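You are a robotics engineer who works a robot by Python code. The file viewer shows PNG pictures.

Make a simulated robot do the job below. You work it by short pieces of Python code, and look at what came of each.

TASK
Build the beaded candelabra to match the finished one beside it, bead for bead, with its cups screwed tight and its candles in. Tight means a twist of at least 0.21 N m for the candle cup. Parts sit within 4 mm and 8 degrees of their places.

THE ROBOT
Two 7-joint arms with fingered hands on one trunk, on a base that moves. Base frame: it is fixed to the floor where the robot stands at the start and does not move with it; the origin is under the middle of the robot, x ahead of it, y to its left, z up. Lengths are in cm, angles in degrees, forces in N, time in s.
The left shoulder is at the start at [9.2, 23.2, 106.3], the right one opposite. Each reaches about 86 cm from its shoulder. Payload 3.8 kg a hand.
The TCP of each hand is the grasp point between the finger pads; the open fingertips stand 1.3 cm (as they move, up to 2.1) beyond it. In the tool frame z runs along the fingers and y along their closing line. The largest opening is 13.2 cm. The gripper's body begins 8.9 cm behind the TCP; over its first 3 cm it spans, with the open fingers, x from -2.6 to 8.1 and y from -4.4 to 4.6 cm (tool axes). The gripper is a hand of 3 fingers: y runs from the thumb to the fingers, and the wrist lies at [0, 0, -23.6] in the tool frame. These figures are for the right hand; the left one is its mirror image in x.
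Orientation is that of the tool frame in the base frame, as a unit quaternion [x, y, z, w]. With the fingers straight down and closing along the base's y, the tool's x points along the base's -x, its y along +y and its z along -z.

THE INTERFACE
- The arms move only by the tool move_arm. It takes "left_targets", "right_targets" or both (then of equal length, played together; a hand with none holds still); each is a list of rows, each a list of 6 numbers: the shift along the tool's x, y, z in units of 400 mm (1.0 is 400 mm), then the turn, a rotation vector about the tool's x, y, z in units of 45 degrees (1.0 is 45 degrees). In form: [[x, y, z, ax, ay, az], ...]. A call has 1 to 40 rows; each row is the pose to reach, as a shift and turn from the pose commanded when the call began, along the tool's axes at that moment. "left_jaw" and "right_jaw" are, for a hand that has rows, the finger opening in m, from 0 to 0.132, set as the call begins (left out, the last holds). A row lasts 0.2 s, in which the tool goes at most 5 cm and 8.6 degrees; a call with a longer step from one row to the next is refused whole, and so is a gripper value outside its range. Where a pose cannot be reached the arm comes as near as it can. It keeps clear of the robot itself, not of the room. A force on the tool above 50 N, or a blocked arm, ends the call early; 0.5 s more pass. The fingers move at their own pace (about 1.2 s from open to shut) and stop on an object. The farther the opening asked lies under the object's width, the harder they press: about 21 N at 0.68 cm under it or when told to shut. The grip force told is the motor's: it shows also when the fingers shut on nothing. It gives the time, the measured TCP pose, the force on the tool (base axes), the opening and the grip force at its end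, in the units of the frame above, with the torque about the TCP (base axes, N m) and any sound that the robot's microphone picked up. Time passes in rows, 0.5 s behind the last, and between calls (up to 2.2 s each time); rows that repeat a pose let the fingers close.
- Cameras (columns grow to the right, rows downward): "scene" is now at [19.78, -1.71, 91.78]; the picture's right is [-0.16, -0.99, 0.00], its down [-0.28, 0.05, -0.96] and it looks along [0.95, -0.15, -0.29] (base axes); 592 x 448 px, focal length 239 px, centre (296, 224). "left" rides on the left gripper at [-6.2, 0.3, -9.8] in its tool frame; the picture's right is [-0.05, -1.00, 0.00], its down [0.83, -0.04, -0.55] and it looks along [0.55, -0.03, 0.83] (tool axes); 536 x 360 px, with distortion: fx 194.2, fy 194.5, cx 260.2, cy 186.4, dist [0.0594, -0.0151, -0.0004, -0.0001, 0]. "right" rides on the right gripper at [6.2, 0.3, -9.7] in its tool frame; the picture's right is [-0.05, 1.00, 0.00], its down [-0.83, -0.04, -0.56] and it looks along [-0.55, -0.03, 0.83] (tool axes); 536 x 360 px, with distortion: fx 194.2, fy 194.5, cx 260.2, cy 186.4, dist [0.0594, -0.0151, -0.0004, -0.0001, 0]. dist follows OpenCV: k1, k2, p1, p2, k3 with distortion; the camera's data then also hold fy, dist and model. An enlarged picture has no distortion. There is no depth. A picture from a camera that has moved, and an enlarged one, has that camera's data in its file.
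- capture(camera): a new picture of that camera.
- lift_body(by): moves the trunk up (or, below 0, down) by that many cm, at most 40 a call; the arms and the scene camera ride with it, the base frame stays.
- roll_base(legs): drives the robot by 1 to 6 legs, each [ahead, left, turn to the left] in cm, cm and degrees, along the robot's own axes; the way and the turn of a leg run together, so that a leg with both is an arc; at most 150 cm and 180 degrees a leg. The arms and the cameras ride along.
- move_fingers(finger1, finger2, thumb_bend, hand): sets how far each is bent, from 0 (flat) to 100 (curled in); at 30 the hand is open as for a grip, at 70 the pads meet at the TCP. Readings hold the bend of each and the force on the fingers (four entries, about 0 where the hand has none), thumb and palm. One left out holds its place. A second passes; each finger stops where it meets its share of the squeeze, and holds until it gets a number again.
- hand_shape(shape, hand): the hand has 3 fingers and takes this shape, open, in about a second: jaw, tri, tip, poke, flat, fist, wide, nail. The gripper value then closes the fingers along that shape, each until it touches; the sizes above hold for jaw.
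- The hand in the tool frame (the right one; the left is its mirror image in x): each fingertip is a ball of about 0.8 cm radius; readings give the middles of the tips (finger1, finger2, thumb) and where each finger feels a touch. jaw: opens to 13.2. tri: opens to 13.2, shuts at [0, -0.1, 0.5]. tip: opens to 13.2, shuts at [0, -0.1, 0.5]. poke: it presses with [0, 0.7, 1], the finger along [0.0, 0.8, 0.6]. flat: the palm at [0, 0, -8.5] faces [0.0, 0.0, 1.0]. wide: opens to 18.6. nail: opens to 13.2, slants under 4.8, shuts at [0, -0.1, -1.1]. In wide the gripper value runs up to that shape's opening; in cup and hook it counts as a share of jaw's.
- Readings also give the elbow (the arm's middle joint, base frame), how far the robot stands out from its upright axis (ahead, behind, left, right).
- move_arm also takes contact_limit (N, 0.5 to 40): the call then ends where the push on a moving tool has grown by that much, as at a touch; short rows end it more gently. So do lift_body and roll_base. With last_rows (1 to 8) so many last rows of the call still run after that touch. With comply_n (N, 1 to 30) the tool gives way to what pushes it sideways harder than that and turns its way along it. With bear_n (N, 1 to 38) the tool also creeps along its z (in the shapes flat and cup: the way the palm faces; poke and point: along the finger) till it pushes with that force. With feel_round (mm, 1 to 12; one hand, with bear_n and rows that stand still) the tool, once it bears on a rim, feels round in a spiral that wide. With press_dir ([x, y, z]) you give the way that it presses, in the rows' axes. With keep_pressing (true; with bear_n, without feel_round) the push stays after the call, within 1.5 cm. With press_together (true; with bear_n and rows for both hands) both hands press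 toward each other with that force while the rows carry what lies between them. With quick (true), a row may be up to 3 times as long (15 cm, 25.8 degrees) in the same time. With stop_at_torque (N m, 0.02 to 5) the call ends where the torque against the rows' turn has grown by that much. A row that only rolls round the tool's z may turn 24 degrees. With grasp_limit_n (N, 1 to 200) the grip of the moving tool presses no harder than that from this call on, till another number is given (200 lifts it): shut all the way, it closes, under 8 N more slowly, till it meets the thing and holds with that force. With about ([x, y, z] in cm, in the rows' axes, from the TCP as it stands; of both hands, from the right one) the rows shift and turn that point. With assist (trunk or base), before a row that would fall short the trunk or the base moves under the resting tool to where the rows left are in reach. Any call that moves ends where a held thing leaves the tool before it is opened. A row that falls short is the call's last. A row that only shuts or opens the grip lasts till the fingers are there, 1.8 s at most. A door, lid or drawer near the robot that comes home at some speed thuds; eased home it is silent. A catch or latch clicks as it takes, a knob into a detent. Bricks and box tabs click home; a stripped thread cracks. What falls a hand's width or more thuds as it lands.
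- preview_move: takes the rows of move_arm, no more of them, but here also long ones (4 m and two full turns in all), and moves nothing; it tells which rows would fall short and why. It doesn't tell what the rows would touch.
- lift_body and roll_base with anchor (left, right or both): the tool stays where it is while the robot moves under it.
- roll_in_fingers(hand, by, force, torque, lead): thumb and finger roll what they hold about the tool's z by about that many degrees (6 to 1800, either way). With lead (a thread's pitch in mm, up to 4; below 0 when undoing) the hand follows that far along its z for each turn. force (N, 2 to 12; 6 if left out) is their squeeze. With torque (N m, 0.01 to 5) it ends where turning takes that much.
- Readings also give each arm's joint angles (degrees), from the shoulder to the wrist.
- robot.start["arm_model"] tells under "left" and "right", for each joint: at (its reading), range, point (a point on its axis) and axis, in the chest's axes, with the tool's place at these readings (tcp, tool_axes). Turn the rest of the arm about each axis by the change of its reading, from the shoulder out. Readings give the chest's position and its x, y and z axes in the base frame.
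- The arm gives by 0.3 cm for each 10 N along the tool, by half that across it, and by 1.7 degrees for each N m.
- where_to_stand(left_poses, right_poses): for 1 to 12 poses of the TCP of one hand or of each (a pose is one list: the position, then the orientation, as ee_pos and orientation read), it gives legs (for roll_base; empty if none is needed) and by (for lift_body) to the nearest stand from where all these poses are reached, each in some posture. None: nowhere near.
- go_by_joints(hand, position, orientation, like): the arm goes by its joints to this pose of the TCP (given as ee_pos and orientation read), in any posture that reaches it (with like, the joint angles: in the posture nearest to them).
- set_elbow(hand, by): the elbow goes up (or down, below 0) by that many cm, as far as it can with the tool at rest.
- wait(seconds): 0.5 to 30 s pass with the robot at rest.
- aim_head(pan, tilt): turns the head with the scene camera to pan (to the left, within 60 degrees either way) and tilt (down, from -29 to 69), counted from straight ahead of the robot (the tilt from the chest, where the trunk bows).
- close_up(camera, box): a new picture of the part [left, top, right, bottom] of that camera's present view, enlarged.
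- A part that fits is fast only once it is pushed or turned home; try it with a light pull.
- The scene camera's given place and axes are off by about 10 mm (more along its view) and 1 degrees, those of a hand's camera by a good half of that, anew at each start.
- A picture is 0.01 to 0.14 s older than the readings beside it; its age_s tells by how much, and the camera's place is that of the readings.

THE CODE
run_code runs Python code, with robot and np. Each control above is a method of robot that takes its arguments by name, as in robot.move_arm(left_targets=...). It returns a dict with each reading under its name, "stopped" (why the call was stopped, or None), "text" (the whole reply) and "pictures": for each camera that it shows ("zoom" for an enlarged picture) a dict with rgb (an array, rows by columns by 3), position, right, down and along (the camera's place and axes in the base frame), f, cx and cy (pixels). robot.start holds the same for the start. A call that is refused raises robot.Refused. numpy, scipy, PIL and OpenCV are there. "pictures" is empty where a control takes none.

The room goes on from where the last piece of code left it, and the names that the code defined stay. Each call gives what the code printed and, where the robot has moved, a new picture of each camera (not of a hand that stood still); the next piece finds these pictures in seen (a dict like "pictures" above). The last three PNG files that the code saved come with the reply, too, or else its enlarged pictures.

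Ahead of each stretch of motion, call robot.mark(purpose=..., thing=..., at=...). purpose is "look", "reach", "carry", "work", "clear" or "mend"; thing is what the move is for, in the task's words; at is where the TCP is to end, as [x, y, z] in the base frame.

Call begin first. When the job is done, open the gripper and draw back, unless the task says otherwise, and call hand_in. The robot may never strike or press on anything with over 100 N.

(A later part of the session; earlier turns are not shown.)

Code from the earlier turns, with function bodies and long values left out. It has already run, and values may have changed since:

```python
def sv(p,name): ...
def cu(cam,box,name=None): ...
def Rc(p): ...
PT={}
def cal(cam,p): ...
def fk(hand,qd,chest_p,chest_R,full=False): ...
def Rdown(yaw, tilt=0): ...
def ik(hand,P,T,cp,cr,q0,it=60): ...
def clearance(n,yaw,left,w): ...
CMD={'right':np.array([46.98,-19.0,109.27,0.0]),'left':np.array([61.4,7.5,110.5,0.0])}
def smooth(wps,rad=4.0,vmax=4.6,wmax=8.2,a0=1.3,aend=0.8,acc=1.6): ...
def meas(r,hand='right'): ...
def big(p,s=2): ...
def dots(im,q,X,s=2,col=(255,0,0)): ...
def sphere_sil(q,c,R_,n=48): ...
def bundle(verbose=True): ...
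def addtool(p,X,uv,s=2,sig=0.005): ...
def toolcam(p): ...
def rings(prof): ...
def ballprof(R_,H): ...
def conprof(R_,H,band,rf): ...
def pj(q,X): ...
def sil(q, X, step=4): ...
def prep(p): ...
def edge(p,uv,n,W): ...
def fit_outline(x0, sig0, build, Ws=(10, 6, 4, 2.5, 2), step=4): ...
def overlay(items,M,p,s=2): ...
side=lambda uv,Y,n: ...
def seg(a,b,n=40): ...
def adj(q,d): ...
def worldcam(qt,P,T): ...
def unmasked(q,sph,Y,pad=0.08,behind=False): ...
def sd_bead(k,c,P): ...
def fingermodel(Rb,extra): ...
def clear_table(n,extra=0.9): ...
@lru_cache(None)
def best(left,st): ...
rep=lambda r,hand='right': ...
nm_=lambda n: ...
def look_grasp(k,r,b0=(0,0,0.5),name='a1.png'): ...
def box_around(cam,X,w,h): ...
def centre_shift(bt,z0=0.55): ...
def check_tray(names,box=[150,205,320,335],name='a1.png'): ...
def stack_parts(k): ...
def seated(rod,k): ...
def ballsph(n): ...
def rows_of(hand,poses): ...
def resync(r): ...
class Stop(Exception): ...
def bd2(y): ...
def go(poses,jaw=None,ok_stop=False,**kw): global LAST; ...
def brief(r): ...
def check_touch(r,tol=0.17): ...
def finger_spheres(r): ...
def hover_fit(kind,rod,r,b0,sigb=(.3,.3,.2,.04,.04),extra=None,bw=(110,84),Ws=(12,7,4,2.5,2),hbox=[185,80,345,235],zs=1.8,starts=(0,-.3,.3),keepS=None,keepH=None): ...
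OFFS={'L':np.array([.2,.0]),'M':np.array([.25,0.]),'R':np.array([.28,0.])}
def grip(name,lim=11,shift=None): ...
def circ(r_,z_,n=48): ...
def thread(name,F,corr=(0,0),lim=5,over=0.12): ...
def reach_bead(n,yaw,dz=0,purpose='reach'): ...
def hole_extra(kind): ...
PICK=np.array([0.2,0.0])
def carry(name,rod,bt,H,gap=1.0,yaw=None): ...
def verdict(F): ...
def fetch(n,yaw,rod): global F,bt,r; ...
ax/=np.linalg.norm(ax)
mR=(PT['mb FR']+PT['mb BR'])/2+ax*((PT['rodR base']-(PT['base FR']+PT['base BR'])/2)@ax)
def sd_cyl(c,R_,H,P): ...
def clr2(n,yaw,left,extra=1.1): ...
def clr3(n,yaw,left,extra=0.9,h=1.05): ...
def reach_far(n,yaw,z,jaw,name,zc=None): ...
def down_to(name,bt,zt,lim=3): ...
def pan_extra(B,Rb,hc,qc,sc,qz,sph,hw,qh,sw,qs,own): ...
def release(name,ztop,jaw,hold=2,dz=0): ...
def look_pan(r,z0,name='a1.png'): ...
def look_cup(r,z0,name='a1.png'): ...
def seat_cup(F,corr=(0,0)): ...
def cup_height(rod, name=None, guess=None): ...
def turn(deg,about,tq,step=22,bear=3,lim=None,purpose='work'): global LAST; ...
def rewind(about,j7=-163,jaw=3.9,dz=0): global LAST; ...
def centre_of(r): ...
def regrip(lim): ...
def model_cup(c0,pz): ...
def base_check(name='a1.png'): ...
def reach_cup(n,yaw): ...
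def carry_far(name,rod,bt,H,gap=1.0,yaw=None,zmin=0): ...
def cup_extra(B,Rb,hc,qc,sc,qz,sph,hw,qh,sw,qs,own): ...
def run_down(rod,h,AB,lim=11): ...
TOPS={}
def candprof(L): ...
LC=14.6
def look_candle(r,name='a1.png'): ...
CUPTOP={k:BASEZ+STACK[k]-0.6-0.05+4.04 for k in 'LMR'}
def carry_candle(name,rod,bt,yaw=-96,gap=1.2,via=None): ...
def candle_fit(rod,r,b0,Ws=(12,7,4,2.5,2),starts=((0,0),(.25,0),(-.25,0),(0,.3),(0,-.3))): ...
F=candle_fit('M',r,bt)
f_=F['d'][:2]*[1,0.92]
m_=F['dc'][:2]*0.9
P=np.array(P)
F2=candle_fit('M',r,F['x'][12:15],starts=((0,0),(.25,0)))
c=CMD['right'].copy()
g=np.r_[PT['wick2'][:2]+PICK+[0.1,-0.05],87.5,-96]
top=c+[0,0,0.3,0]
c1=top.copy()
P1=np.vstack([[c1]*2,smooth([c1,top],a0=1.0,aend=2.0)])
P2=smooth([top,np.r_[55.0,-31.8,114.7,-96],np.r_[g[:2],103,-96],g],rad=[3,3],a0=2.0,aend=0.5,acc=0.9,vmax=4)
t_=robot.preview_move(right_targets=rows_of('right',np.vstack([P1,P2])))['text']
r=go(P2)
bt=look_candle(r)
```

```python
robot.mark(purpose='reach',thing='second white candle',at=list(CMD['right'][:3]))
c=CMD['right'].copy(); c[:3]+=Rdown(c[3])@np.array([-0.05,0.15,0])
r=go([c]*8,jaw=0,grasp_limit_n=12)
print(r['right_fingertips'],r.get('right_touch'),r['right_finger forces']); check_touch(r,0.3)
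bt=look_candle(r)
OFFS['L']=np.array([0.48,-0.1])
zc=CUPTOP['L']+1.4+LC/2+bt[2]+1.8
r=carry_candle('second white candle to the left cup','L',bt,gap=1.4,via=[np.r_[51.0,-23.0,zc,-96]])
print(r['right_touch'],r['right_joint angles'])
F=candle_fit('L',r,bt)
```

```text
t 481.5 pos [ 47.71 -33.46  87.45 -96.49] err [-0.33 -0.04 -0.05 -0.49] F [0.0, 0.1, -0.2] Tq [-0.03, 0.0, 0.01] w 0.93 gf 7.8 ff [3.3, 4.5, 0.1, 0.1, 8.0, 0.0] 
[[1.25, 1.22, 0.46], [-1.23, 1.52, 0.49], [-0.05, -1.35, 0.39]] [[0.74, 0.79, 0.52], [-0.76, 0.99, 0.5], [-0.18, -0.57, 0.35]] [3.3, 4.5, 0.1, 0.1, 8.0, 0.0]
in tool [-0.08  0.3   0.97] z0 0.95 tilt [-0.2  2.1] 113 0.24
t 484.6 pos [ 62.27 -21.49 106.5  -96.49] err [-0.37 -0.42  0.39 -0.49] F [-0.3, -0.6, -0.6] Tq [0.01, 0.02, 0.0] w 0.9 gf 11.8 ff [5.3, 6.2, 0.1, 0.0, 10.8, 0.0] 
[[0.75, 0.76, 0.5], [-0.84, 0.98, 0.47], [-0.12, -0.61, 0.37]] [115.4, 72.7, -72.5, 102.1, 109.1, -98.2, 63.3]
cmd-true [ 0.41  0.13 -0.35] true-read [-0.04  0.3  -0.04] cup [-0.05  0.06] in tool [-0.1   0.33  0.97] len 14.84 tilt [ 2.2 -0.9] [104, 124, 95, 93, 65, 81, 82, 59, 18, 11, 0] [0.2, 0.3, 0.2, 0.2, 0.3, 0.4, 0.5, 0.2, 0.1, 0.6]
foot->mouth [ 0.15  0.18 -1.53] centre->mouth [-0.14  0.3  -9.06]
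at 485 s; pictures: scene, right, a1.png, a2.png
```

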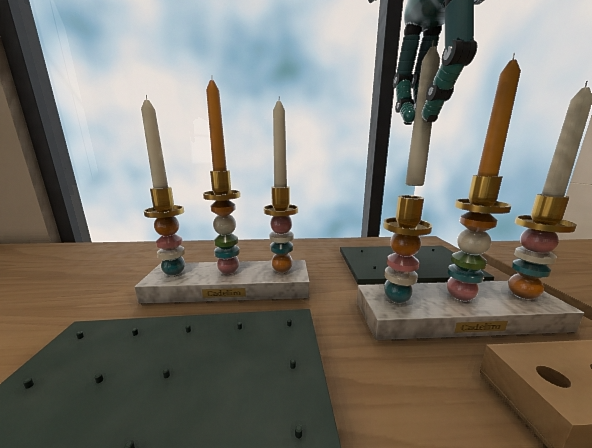

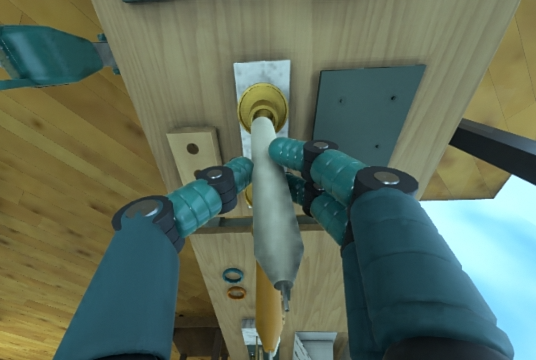

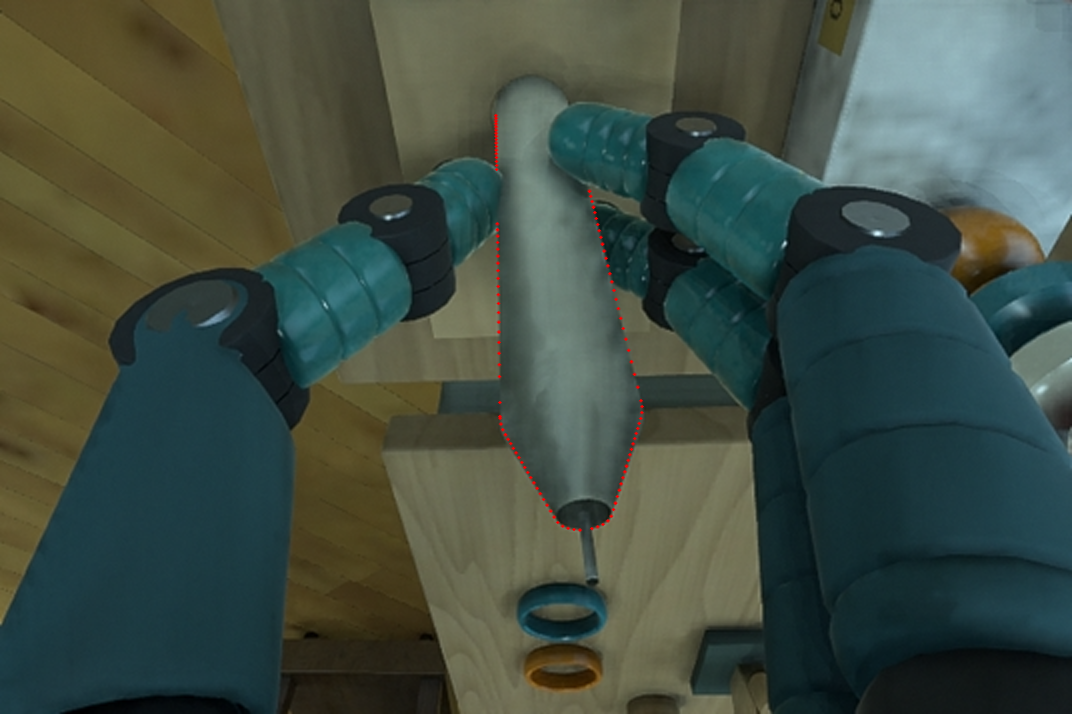

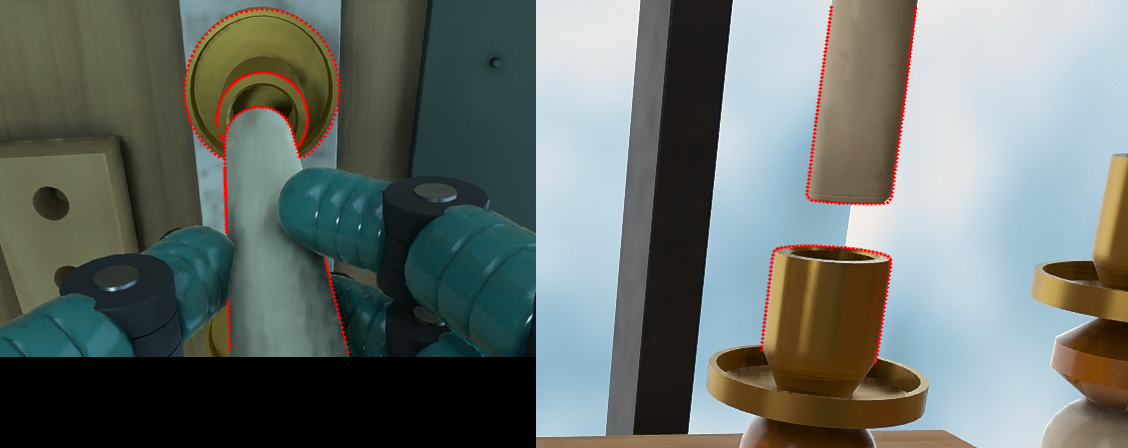

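```python
c=CMD['right'].copy(); f_=F['d'][:2]*[0.9,0.9]; m_=F['dc'][:2]*0.9
P=[c+np.r_[f_*0.6,-0.3,0],c+np.r_[f_,-0.65,0]]
for dz in np.arange(0.95,4.0,0.3):
    s=np.clip((dz-2.0)/1.0,0,1); P.append(c+np.r_[f_*(1-s)+m_*s,-dz,0])
P=np.array(P); print(P[-1])
robot.mark(purpose='carry',thing='second white candle into the left cup',at=list(P[-1][:3]))
r=go(P,contact_limit=6,ok_stop=True)
print(r['stopped'],CMD['right'],r['right_ee_pos'],r['right_force'],r['right_torque'],r['right_touch'],r['right_finger forces'])
F2=candle_fit('L',r,F['x'][12:15],starts=((0,0),(.25,0),(0,-.2)))
print('top z',F2['B'][2]+LC/2, TOPS)
```

```text
[ 62.51858811 -20.79491348 102.15772407 -96.        ]
t 488.1 pos [ 62.23 -21.04 102.53 -96.49] err [-0.29 -0.25  0.2  -0.49] F [0.3, 0.4, 1.0] Tq [-0.01, -0.01, 0.0] w 0.94 gf 11.8 ff [5.7, 7.8, 0.0, 0.0, 12.3, 0.0] ["stopped in row 13 (right hand): the force on the tool changed by as much as was asked; the commanded pose now lies on the row's line, as far along as the tool got"]
stopped in row 13 (right hand): the force on the tool changed by as much as was asked; the commanded pose now lies on the row's line, as far along as the tool got [ 62.51858811 -20.79491348 102.33386203 -96.        ] [62.23, -21.04, 102.53] [0.3, 0.4, 1.0] [-0.01, -0.01, 0.0] [[0.68, 0.77, 0.53], [-0.81, 0.98, 0.51], [-0.05, -0.6, 0.38]] [5.7, 7.8, 0.0, 0.0, 12.3, 0.0]
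cmd-true [ 0.46  0.04 -0.32] true-read [-0.18  0.2   0.12] cup [ 0.04 -0.04] in tool [-0.08  0.31  0.93] len 14.29 tilt [0.5 0.2] [95, 92, 92, 51, 39, 59, 78, 59, 12, 11, 0] [0.3, 0.3, 0.3, 0.2, 1.4, 1.0, 0.5, 0.3, 0.5, 0.2]
foot->mouth [ 0.21 -0.14  1.7 ] centre->mouth [ 0.15 -0.16 -5.29]
top z 109.02442429332083 {'R': np.float64(109.01348526977738), 'M': np.float64(111.66427210389229), 'L': np.float64(109.07225151267072)}
at 488 s; pictures: scene, right, a2.png
```

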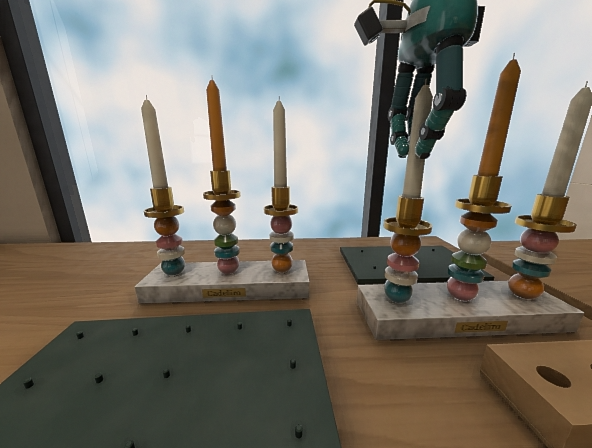

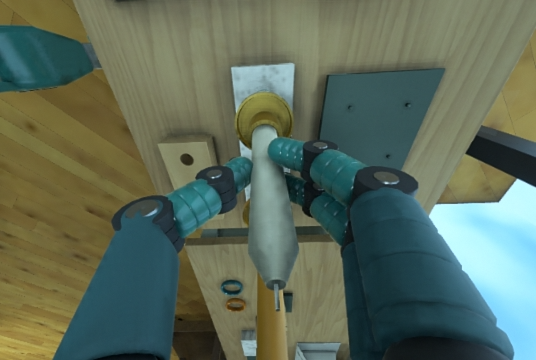

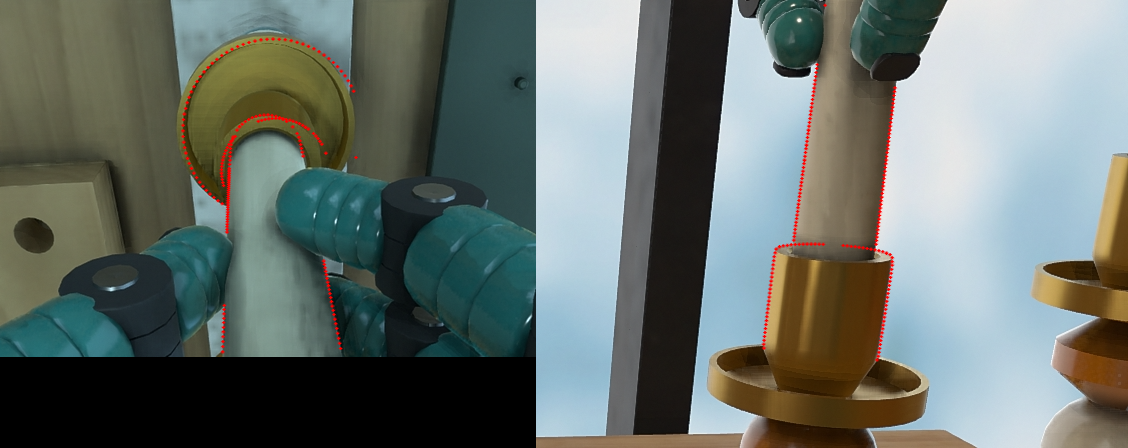

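```python
c=CMD['right'].copy(); c1=c+[0,0,0.15,0]; top=c.copy(); top[2]=113.0
end=np.r_[44.0,-24.0,113.0,-96]
P1=np.vstack([[c1]*2,smooth([c1,top],a0=1.0,aend=2.0)])
P2=smooth([top,np.r_[54,-21.5,113,-96],end],rad=[3],a0=2.0,aend=0.8,acc=0.9,vmax=4)
t_=robot.preview_move(right_targets=rows_of('right',np.vstack([P1,P2])))['text']; print(t_[:300])
assert 'every row is in reach' in t_
r=release('second white candle in the left cup',113.0,3.9,dz=0.15)
robot.mark(purpose='clear',thing='finished candelabra',at=list(end[:3]))
r=go(P2,jaw=13.2)
a=cu('scene',[330,30,592,350],'a1.png'); b=cu('scene',[100,50,350,320],'a2.png')
```

```text
every row is in reach
right fingertips at the last pose, as now bent (base frame): [[45.0, -23.1, 112.6], [44.9, -25.6, 112.6], [42.5, -24.1, 112.7]]
t 490.0 pos [ 62.2  -21.14 113.14 -96.32] err [-0.32 -0.35  0.14 -0.32] F [-0.7, 0.9, -0.1] Tq [0.02, 0.0, -0.01] w 3.84 gf 0.0 ff [0.0, 0.0, 0.1, 0.0, 0.0, 0.2] 
t 491.9 pos [ 43.64 -24.14 113.12 -96.49] err [-0.36 -0.14  0.12 -0.49] F [0.1, -0.4, -0.1] Tq [-0.04, 0.01, 0.0] w 13.21 gf 0.0 ff [0.1, 0.0, 0.1, 0.0, 0.0, 0.1]
at 492 s; pictures: scene, right, a1.png, a2.png
```

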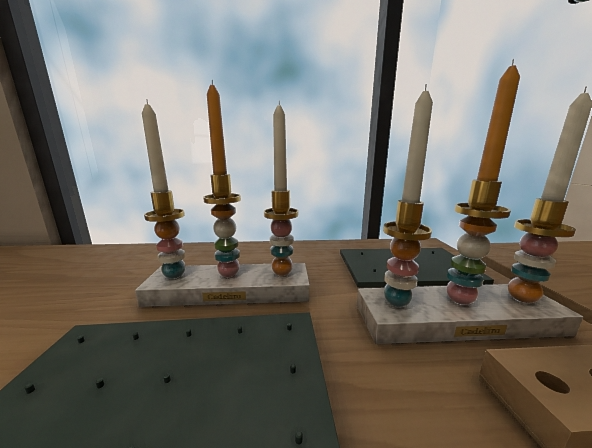

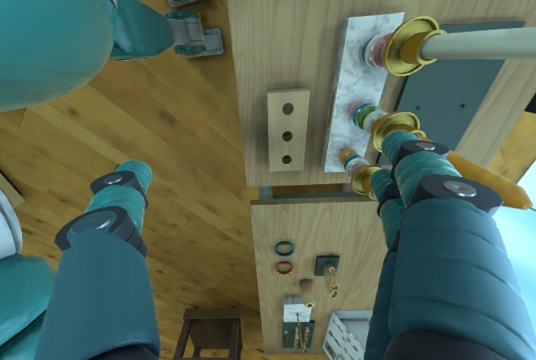

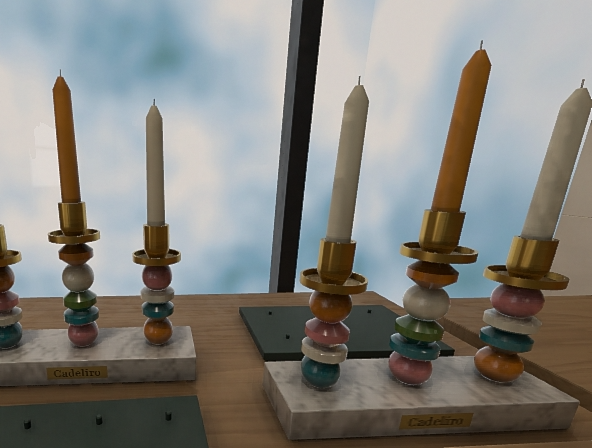

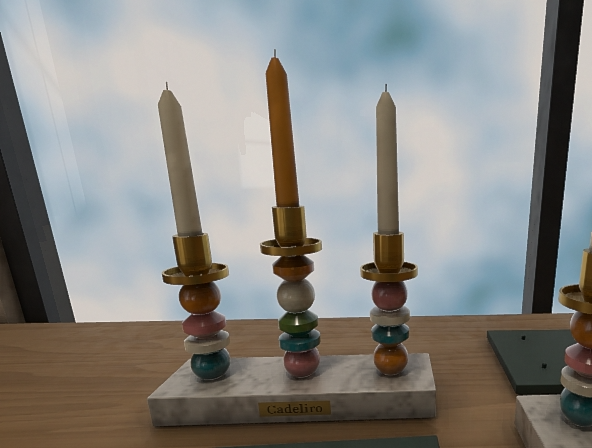

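```python
import cv2
from scipy.ndimage import map_coordinates
def rect(cen,ax,name=None,W=26,z0=79,z1=114,s=24):
    us=np.arange(-W/2,W/2,1/s); zs=np.arange(z1,z0,-1/s); out=np.zeros((len(zs),len(us),3),np.uint8); done=np.zeros(out.shape[:2],bool)
    U,Z=np.meshgrid(us,zs); X=np.stack([cen[0]+U*ax[0],cen[1]+U*ax[1],Z],-1)
    for zc_ in (85,95,105,112):
        for uc in (-8,0,8):
            p=cu('scene',box_around('scene',np.r_[cen+uc*ax,zc_],170,129)); q=cal('scene',p)
            D=X-np.array(q['position']); w=D@np.array(q['along']); u=q['cx']+q['f']*(D@np.array(q['right']))/w; v=q['cy']+q['f']*(D@np.array(q['down']))/w
            im=p['rgb']; ok=(u>1)&(u<im.shape[1]-2)&(v>1)&(v<im.shape[0]-2)&~done
            m=cv2.remap(im,u.astype(np.float32),v.astype(np.float32),cv2.INTER_LINEAR); out[ok]=m[ok]; done|=ok
    return out,us,zs
print(mR,ax)
cB=PT['rodM top'][:2]; aB=(PT['rodR top'][:2]-PT['rodL top'][:2]); aB/=np.linalg.norm(aB)
aM=-np.array(ax[:2]) if ax[1]>0 else np.array(ax[:2]); cM=np.array(mR[:2])-9.47*aM
A,us,zs=rect(cM,aM); B,_,_=rect(cB,aB)
im=np.hstack([A,B]).copy()
for z in (109.04,111.66,96.43,99.03):
    i=int(np.argmin(abs(zs-z))); im[i,::3]=(255,0,0)
for off in (0,A.shape[1]):
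    for u in (-9.47,0,9.47):
        j=int(np.argmin(abs(us-u)))+off; im[::3,j]=(0,255,0)
sv(im,'a1.png')
try: base_check()
except Exception as e: print('base_check',e)
```

```text
[74.10827792 -5.63802252 81.36736277] [ 1.14326296e-01  9.93443236e-01 -1.85620270e-04]
base shift [-0.03  0.08] turn 0.15
at 492 s; pictures: a1.png
```

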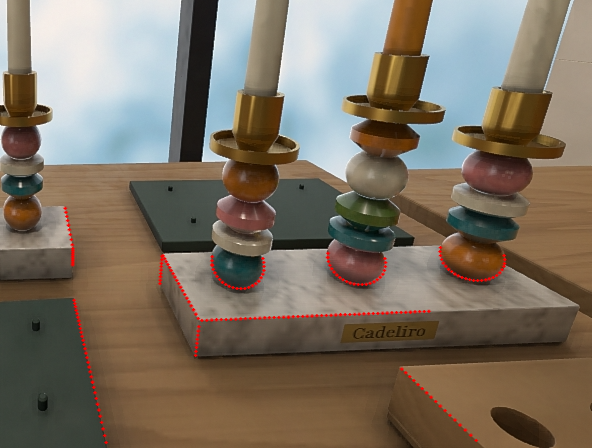

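```python
sv(im,'a2.png')
```

```text
at 492 s; pictures: a2.png
```

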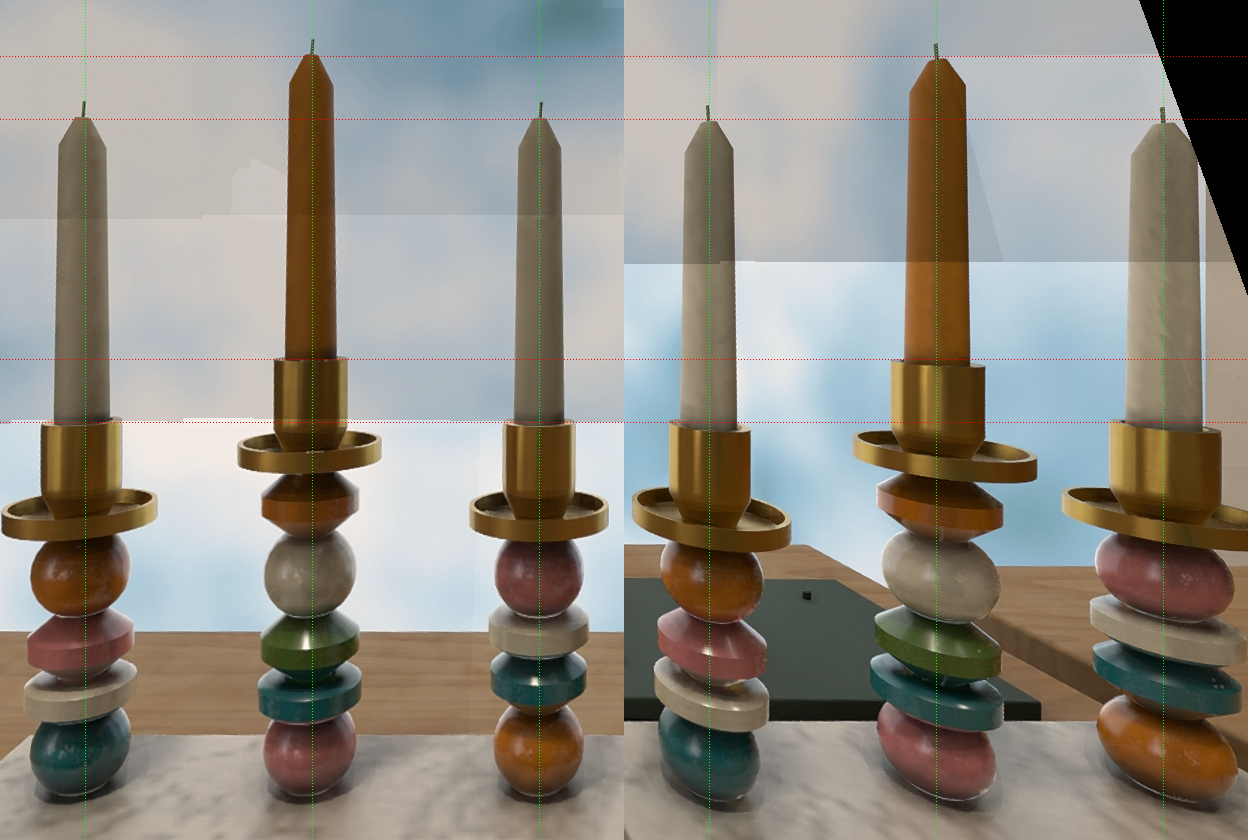

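Request:
hand_in()

```text
Handed in.
```

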